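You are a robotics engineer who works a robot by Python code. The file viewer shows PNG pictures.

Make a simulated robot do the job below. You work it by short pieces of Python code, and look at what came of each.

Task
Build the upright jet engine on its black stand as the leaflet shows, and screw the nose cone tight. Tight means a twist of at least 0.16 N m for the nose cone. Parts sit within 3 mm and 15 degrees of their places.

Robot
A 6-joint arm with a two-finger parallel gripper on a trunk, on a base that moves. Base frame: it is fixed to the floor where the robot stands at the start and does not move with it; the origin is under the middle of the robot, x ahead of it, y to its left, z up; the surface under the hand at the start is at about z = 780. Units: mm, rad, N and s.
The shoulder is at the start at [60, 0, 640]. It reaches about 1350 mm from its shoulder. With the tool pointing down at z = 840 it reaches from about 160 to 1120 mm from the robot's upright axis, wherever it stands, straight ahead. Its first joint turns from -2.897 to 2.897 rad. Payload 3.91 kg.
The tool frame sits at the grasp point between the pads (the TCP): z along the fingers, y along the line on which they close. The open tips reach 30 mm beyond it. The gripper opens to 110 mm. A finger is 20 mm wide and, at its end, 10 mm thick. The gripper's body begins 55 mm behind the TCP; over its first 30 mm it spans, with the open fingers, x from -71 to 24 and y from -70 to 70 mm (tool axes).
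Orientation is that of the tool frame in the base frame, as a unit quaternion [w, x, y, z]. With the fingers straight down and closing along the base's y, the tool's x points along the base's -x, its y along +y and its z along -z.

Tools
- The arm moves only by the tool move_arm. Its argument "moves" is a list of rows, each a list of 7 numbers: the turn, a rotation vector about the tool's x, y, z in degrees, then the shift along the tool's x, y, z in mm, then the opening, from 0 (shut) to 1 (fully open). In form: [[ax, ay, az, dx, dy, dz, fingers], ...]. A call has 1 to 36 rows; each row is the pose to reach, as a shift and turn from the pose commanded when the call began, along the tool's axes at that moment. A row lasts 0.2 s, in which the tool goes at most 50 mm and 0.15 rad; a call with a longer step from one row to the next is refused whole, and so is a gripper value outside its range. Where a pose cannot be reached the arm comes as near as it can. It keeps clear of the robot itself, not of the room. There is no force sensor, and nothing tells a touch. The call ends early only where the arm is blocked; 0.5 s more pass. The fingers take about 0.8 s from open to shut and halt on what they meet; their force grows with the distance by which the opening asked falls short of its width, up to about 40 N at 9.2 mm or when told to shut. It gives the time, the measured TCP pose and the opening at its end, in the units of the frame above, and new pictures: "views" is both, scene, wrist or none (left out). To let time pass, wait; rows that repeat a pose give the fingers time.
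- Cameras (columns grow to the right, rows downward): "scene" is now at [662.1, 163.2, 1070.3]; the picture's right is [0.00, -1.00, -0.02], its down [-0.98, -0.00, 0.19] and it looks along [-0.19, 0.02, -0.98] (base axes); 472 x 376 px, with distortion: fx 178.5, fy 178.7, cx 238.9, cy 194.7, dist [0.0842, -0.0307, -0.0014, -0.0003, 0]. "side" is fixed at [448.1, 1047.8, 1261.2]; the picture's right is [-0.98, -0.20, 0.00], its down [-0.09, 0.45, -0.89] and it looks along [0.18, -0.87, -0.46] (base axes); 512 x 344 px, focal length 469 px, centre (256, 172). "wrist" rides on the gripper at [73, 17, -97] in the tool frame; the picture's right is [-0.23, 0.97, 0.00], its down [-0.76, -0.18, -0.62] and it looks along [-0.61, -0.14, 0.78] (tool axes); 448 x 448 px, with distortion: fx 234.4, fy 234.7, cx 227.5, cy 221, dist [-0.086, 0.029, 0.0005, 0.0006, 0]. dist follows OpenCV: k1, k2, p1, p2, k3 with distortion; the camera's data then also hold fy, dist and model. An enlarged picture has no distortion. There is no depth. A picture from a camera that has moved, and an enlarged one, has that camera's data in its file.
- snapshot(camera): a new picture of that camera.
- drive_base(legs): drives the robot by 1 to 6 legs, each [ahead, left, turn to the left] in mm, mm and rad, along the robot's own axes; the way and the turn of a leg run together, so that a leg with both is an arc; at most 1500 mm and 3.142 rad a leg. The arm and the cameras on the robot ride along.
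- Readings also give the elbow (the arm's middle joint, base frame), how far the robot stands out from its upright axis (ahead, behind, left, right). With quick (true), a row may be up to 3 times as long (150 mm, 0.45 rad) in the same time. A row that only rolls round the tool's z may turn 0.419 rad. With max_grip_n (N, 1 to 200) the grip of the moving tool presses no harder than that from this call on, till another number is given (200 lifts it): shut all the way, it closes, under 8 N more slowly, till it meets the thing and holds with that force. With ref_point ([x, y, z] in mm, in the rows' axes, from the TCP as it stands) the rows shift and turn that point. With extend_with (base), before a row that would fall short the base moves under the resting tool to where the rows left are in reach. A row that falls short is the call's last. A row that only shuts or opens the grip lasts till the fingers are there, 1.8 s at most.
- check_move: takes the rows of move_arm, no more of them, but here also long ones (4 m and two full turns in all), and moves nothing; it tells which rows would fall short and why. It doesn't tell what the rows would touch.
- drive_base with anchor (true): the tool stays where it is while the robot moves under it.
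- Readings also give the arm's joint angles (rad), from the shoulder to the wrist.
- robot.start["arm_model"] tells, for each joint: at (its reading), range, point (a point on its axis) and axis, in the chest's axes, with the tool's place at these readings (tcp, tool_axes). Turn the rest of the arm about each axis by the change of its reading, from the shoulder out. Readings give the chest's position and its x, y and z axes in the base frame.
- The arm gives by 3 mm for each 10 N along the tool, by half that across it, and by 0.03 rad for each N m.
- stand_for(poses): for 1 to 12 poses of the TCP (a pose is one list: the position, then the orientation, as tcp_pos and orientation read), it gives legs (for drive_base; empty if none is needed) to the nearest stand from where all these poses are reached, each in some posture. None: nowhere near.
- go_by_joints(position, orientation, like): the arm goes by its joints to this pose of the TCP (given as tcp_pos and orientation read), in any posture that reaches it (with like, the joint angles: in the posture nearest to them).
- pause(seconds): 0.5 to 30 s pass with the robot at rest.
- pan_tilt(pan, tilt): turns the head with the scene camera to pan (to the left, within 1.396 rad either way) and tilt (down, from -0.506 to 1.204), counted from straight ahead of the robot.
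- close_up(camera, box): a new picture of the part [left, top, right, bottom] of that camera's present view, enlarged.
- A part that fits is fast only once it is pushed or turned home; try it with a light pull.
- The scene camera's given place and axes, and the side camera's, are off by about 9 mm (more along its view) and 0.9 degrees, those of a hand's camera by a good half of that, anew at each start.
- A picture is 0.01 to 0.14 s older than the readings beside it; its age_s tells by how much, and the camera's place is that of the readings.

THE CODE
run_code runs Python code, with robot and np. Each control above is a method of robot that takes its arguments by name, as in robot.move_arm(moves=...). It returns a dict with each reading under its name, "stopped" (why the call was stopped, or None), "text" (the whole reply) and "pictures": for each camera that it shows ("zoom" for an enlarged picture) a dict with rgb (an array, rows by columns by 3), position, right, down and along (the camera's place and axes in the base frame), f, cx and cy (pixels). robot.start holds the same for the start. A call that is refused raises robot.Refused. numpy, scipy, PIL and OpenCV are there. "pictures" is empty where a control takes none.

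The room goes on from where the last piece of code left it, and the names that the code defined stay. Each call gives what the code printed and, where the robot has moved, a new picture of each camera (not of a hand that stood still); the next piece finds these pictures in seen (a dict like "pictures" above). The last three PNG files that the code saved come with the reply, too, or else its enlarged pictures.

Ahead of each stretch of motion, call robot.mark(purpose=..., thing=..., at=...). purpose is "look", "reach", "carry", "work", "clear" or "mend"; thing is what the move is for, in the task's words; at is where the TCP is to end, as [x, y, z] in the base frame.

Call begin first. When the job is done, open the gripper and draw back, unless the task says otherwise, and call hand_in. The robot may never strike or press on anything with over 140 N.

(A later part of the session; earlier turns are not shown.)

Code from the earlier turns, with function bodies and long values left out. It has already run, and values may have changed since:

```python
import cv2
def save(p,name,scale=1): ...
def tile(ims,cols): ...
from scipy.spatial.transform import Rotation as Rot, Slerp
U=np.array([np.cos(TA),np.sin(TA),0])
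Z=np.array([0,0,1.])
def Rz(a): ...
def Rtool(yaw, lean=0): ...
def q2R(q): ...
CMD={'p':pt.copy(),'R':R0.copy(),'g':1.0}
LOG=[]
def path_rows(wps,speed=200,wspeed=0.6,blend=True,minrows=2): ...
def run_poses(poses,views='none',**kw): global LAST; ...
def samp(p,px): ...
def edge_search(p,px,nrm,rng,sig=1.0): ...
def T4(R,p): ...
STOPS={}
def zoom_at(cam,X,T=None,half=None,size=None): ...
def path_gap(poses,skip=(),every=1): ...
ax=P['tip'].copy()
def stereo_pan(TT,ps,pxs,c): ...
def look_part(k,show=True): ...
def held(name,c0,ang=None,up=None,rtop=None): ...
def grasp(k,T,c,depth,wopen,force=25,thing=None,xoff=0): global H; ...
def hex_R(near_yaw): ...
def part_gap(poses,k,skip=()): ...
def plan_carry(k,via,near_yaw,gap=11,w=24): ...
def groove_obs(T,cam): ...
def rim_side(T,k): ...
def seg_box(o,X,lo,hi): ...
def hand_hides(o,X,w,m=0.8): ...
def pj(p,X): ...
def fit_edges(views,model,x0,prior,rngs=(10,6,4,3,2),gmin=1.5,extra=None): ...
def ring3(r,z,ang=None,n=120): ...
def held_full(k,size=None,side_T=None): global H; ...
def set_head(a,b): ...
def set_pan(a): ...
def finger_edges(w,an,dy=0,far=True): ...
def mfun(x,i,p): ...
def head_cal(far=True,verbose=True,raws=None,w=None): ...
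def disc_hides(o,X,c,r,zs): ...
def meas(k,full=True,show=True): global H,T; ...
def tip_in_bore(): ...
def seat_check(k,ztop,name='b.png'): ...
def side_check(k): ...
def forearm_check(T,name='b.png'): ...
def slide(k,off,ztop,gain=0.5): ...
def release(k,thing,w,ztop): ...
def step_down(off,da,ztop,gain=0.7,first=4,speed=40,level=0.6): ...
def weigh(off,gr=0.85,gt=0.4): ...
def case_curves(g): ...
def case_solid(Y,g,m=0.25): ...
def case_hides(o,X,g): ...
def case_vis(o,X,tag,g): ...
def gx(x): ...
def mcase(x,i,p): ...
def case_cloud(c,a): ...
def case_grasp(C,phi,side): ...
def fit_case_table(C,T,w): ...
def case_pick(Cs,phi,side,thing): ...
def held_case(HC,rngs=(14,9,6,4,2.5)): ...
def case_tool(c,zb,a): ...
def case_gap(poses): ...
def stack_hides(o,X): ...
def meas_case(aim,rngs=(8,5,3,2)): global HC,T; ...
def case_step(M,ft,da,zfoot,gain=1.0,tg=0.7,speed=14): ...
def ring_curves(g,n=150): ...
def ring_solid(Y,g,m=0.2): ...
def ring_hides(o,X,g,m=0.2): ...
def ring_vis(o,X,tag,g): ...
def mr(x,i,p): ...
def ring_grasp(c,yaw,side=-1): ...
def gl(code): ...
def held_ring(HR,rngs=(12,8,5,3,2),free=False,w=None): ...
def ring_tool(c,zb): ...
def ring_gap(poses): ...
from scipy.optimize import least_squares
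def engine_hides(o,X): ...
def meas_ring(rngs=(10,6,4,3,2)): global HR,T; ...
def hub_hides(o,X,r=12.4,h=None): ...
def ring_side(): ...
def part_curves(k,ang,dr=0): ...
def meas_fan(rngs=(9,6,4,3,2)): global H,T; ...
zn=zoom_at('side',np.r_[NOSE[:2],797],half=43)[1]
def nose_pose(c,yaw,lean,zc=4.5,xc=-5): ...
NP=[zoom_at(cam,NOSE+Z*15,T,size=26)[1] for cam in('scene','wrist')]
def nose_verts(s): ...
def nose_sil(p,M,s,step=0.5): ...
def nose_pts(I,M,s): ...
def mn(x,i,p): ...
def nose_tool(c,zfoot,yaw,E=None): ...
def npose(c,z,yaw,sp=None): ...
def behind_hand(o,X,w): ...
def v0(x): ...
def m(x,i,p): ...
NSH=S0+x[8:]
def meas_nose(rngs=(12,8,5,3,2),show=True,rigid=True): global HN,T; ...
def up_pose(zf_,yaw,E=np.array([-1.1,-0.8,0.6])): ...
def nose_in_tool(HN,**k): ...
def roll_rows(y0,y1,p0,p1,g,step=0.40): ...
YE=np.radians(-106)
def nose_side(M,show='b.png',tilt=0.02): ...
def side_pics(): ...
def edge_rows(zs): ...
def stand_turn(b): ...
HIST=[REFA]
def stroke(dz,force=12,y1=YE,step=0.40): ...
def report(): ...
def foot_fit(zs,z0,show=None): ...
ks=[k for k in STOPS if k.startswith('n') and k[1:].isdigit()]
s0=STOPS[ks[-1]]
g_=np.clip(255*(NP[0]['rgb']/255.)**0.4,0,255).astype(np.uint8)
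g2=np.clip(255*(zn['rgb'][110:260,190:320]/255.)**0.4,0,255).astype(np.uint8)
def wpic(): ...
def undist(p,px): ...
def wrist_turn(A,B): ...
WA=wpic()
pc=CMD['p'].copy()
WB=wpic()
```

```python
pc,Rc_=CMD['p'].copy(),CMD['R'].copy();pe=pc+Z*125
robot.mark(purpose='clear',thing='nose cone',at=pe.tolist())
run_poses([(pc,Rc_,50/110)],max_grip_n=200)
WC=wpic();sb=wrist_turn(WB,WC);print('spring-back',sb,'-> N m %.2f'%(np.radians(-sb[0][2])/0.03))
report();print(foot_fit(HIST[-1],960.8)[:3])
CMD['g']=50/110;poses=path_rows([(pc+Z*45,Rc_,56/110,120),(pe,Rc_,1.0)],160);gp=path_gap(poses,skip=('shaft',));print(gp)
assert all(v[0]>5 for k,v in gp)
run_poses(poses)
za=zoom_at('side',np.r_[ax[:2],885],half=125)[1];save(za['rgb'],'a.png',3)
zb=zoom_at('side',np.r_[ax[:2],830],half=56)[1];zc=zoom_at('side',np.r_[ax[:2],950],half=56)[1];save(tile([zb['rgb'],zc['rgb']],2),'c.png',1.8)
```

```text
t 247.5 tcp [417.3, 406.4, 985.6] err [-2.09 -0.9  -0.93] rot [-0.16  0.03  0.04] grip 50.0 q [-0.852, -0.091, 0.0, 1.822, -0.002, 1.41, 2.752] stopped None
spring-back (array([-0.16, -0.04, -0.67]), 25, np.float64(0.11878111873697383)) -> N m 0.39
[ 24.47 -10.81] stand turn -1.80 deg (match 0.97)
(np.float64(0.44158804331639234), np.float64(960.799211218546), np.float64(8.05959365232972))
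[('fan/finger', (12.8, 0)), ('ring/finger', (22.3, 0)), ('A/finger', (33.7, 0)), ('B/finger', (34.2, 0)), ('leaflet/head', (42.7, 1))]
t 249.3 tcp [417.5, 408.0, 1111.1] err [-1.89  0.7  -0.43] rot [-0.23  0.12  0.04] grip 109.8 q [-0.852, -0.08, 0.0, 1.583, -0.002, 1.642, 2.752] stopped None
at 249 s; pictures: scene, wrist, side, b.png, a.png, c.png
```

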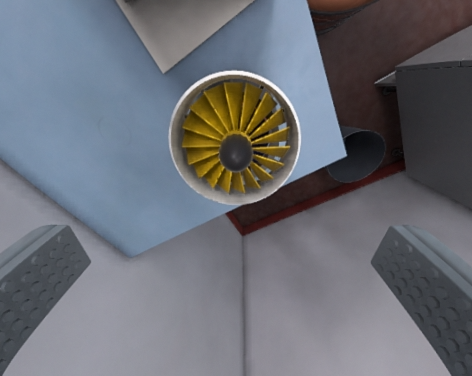

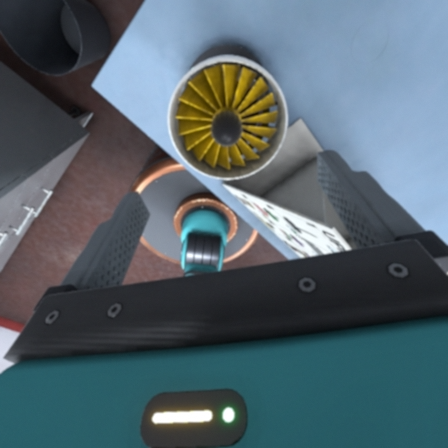

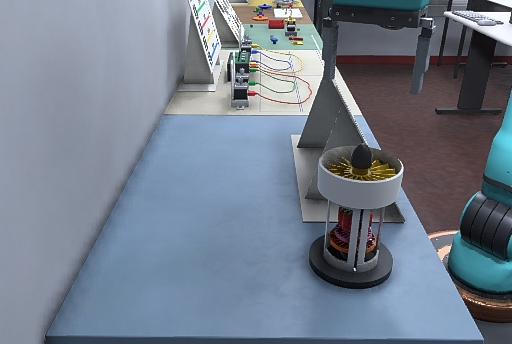

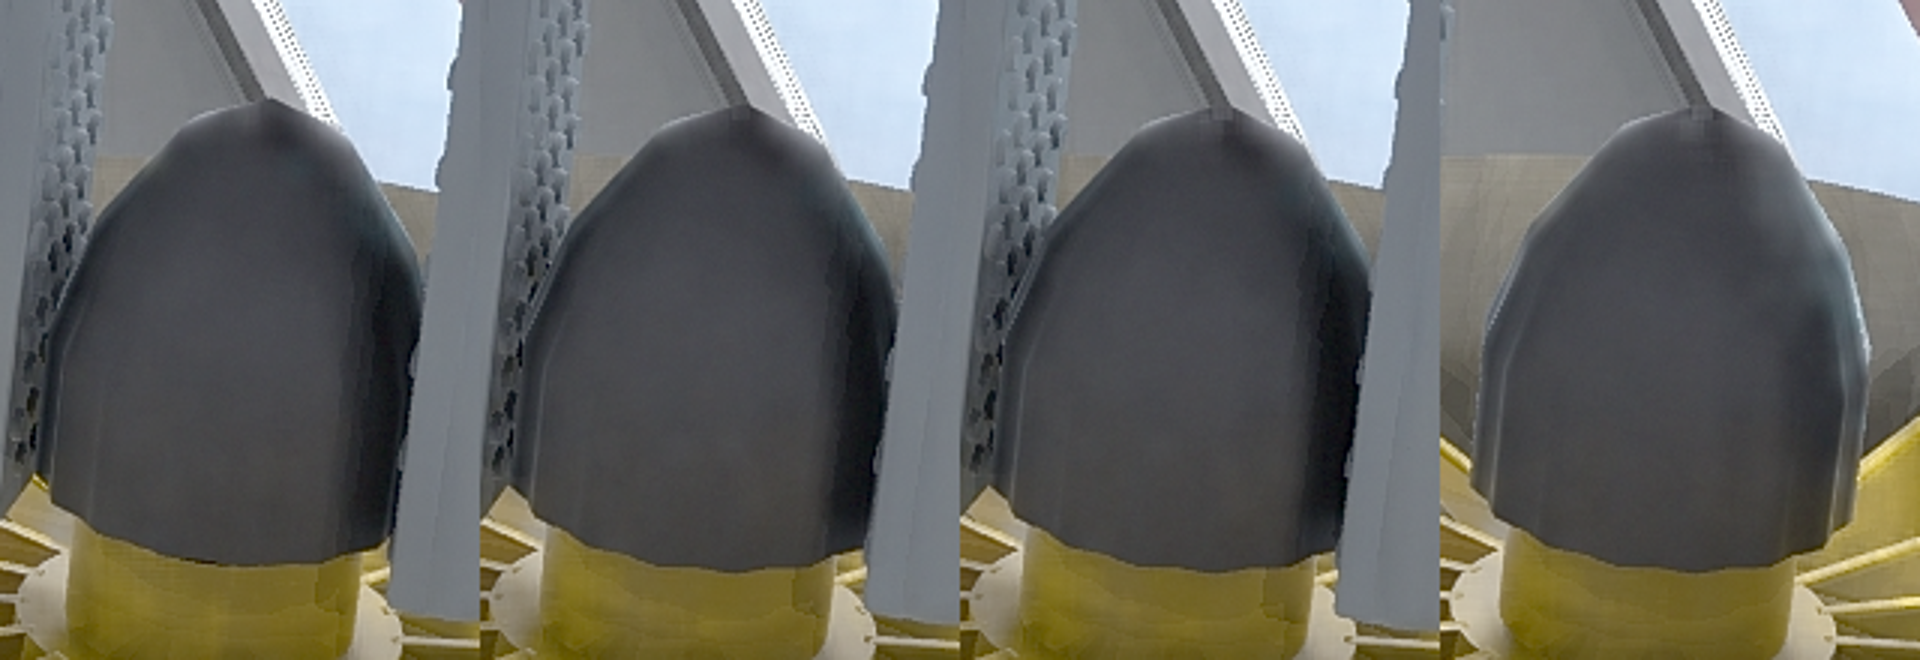

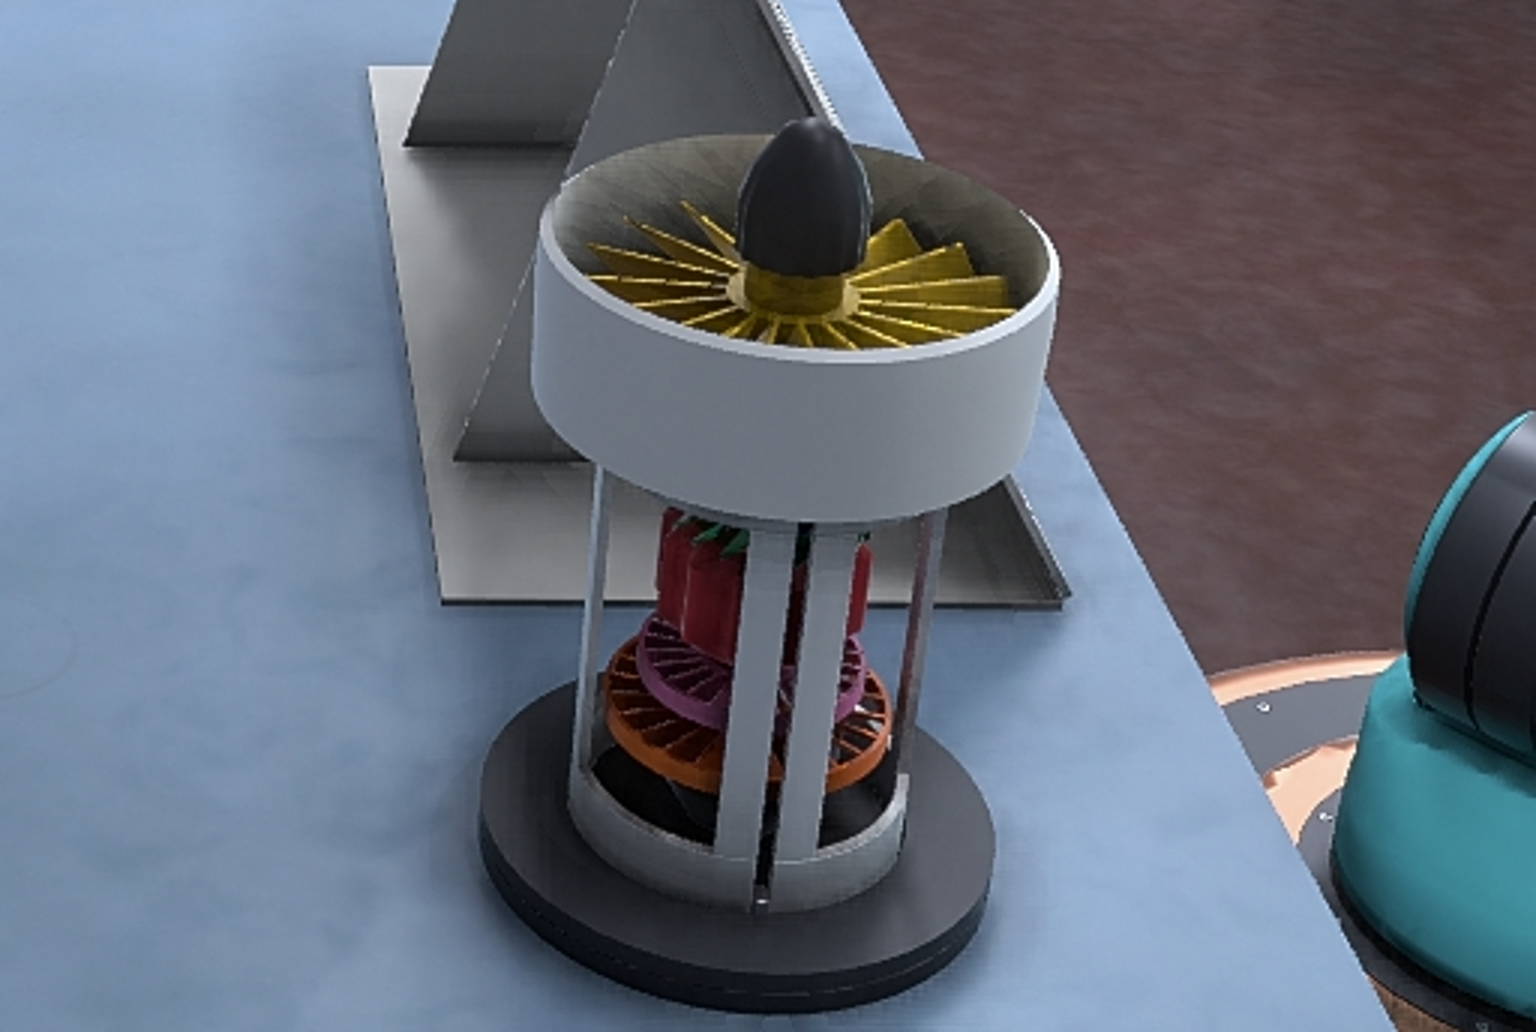

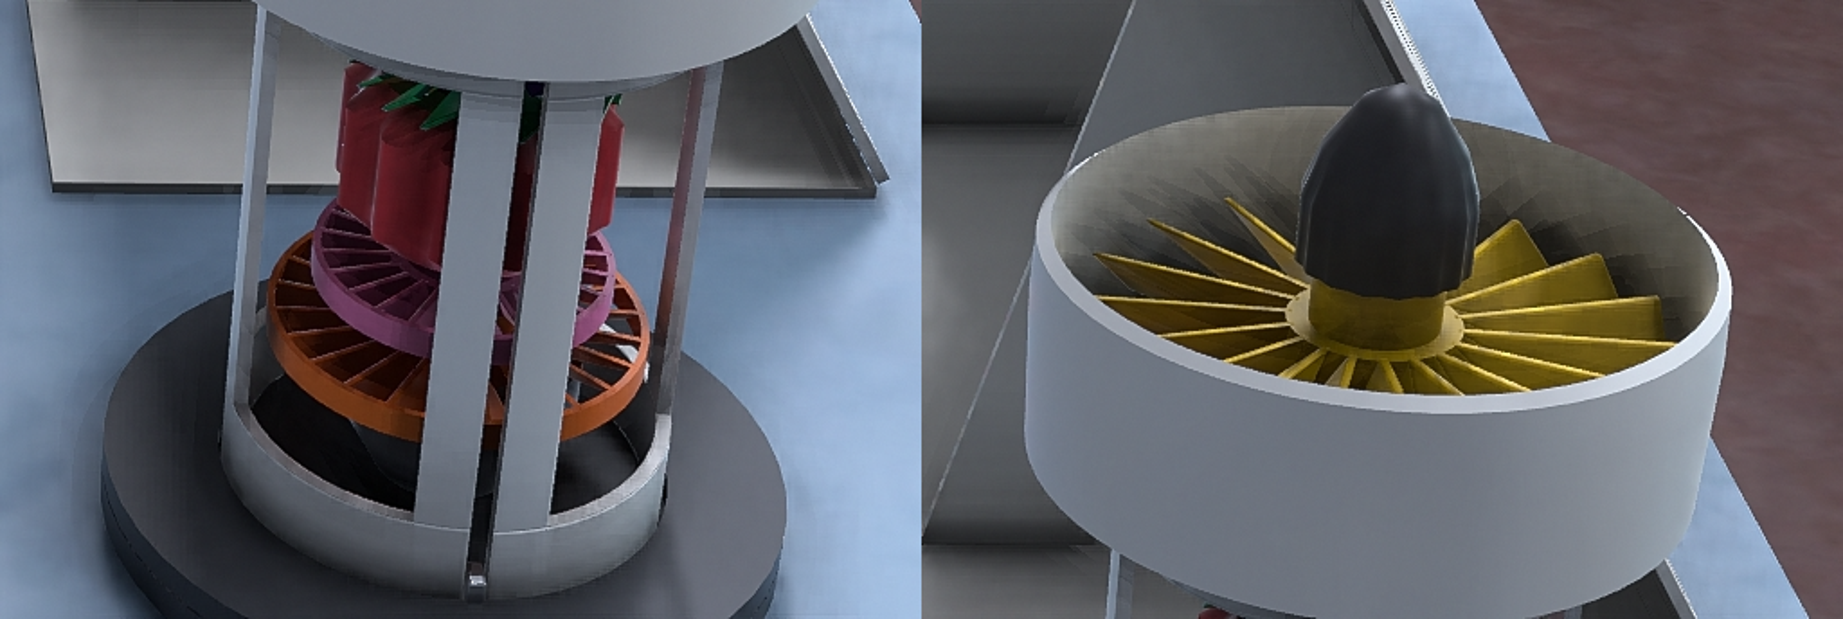

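```python
RTAGS=['ti','to','bo'];ring_side()
s0=robot.start['pictures']['side']['rgb'];s1=robot.snapshot(camera='side')['pictures']['side']['rgb']
save(tile([s0,s1],2),'a.png',1.8)
```

```text
ring off [ 1.47 -0.29  0.04] tilt [ 0.06 -0.01] [(274, 298)]
at 249 s; pictures: b.png, a.png
```

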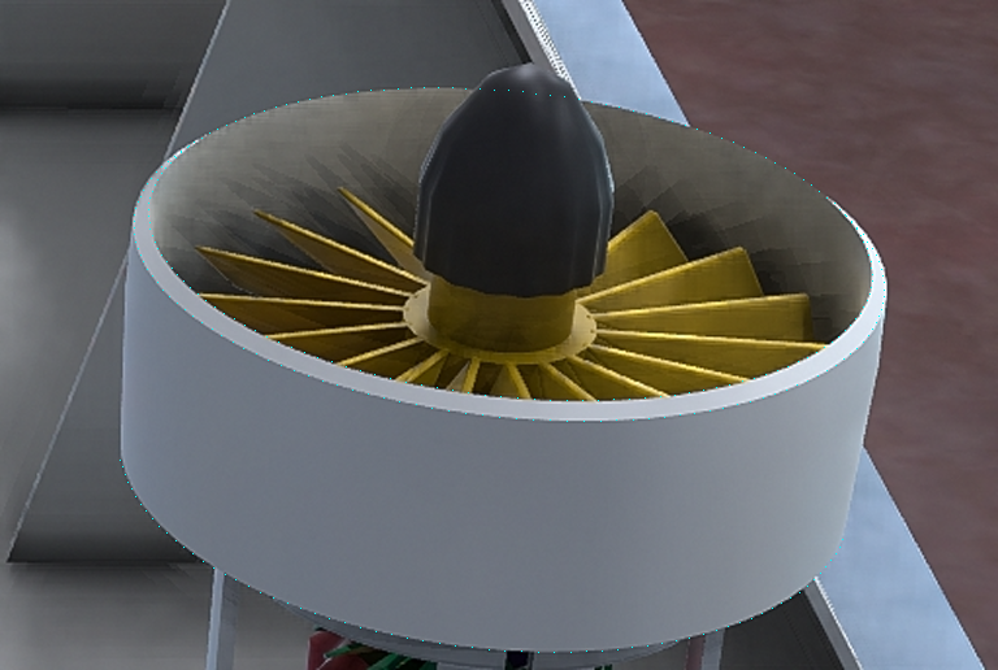

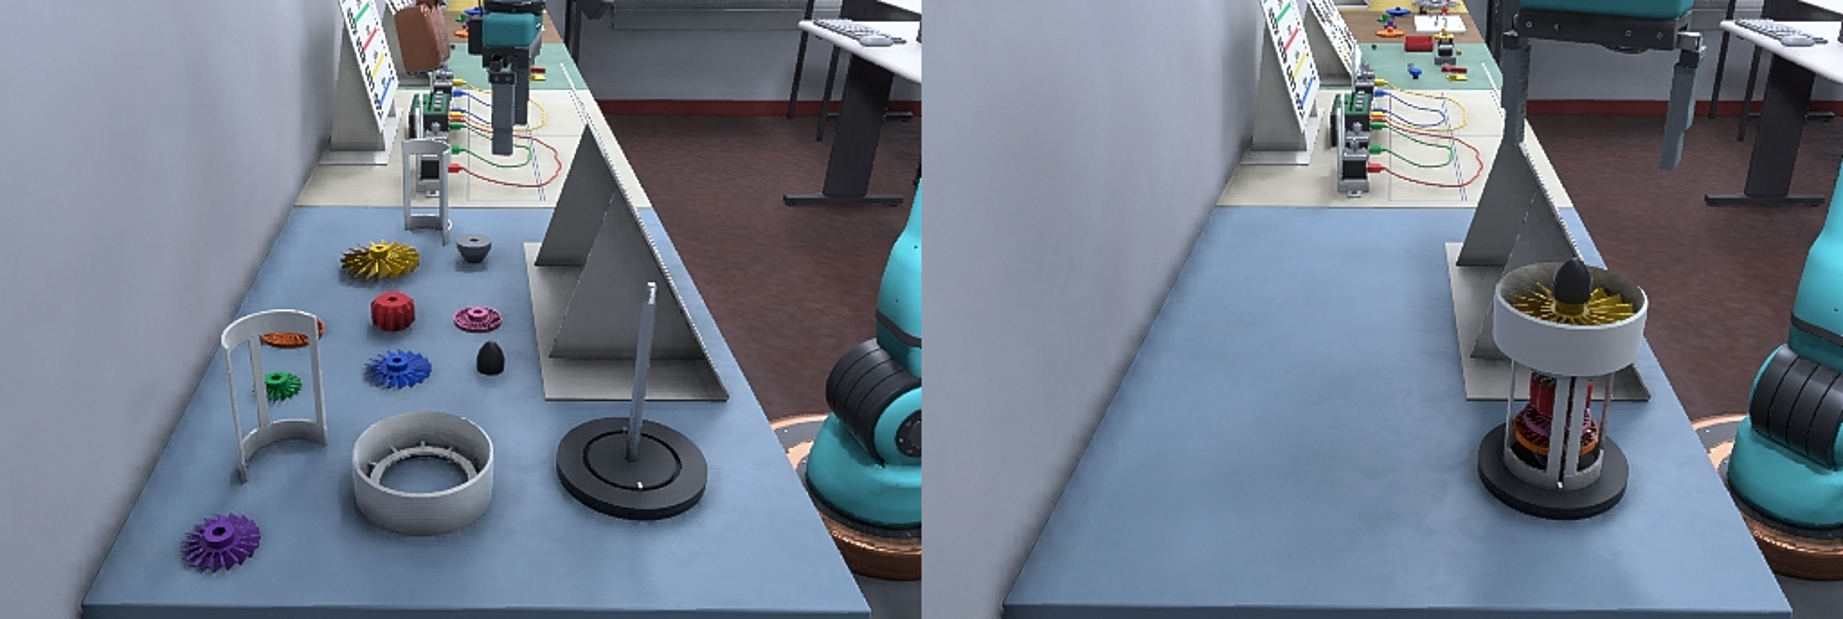

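Request:
hand_in()

```text
Handed in.
```

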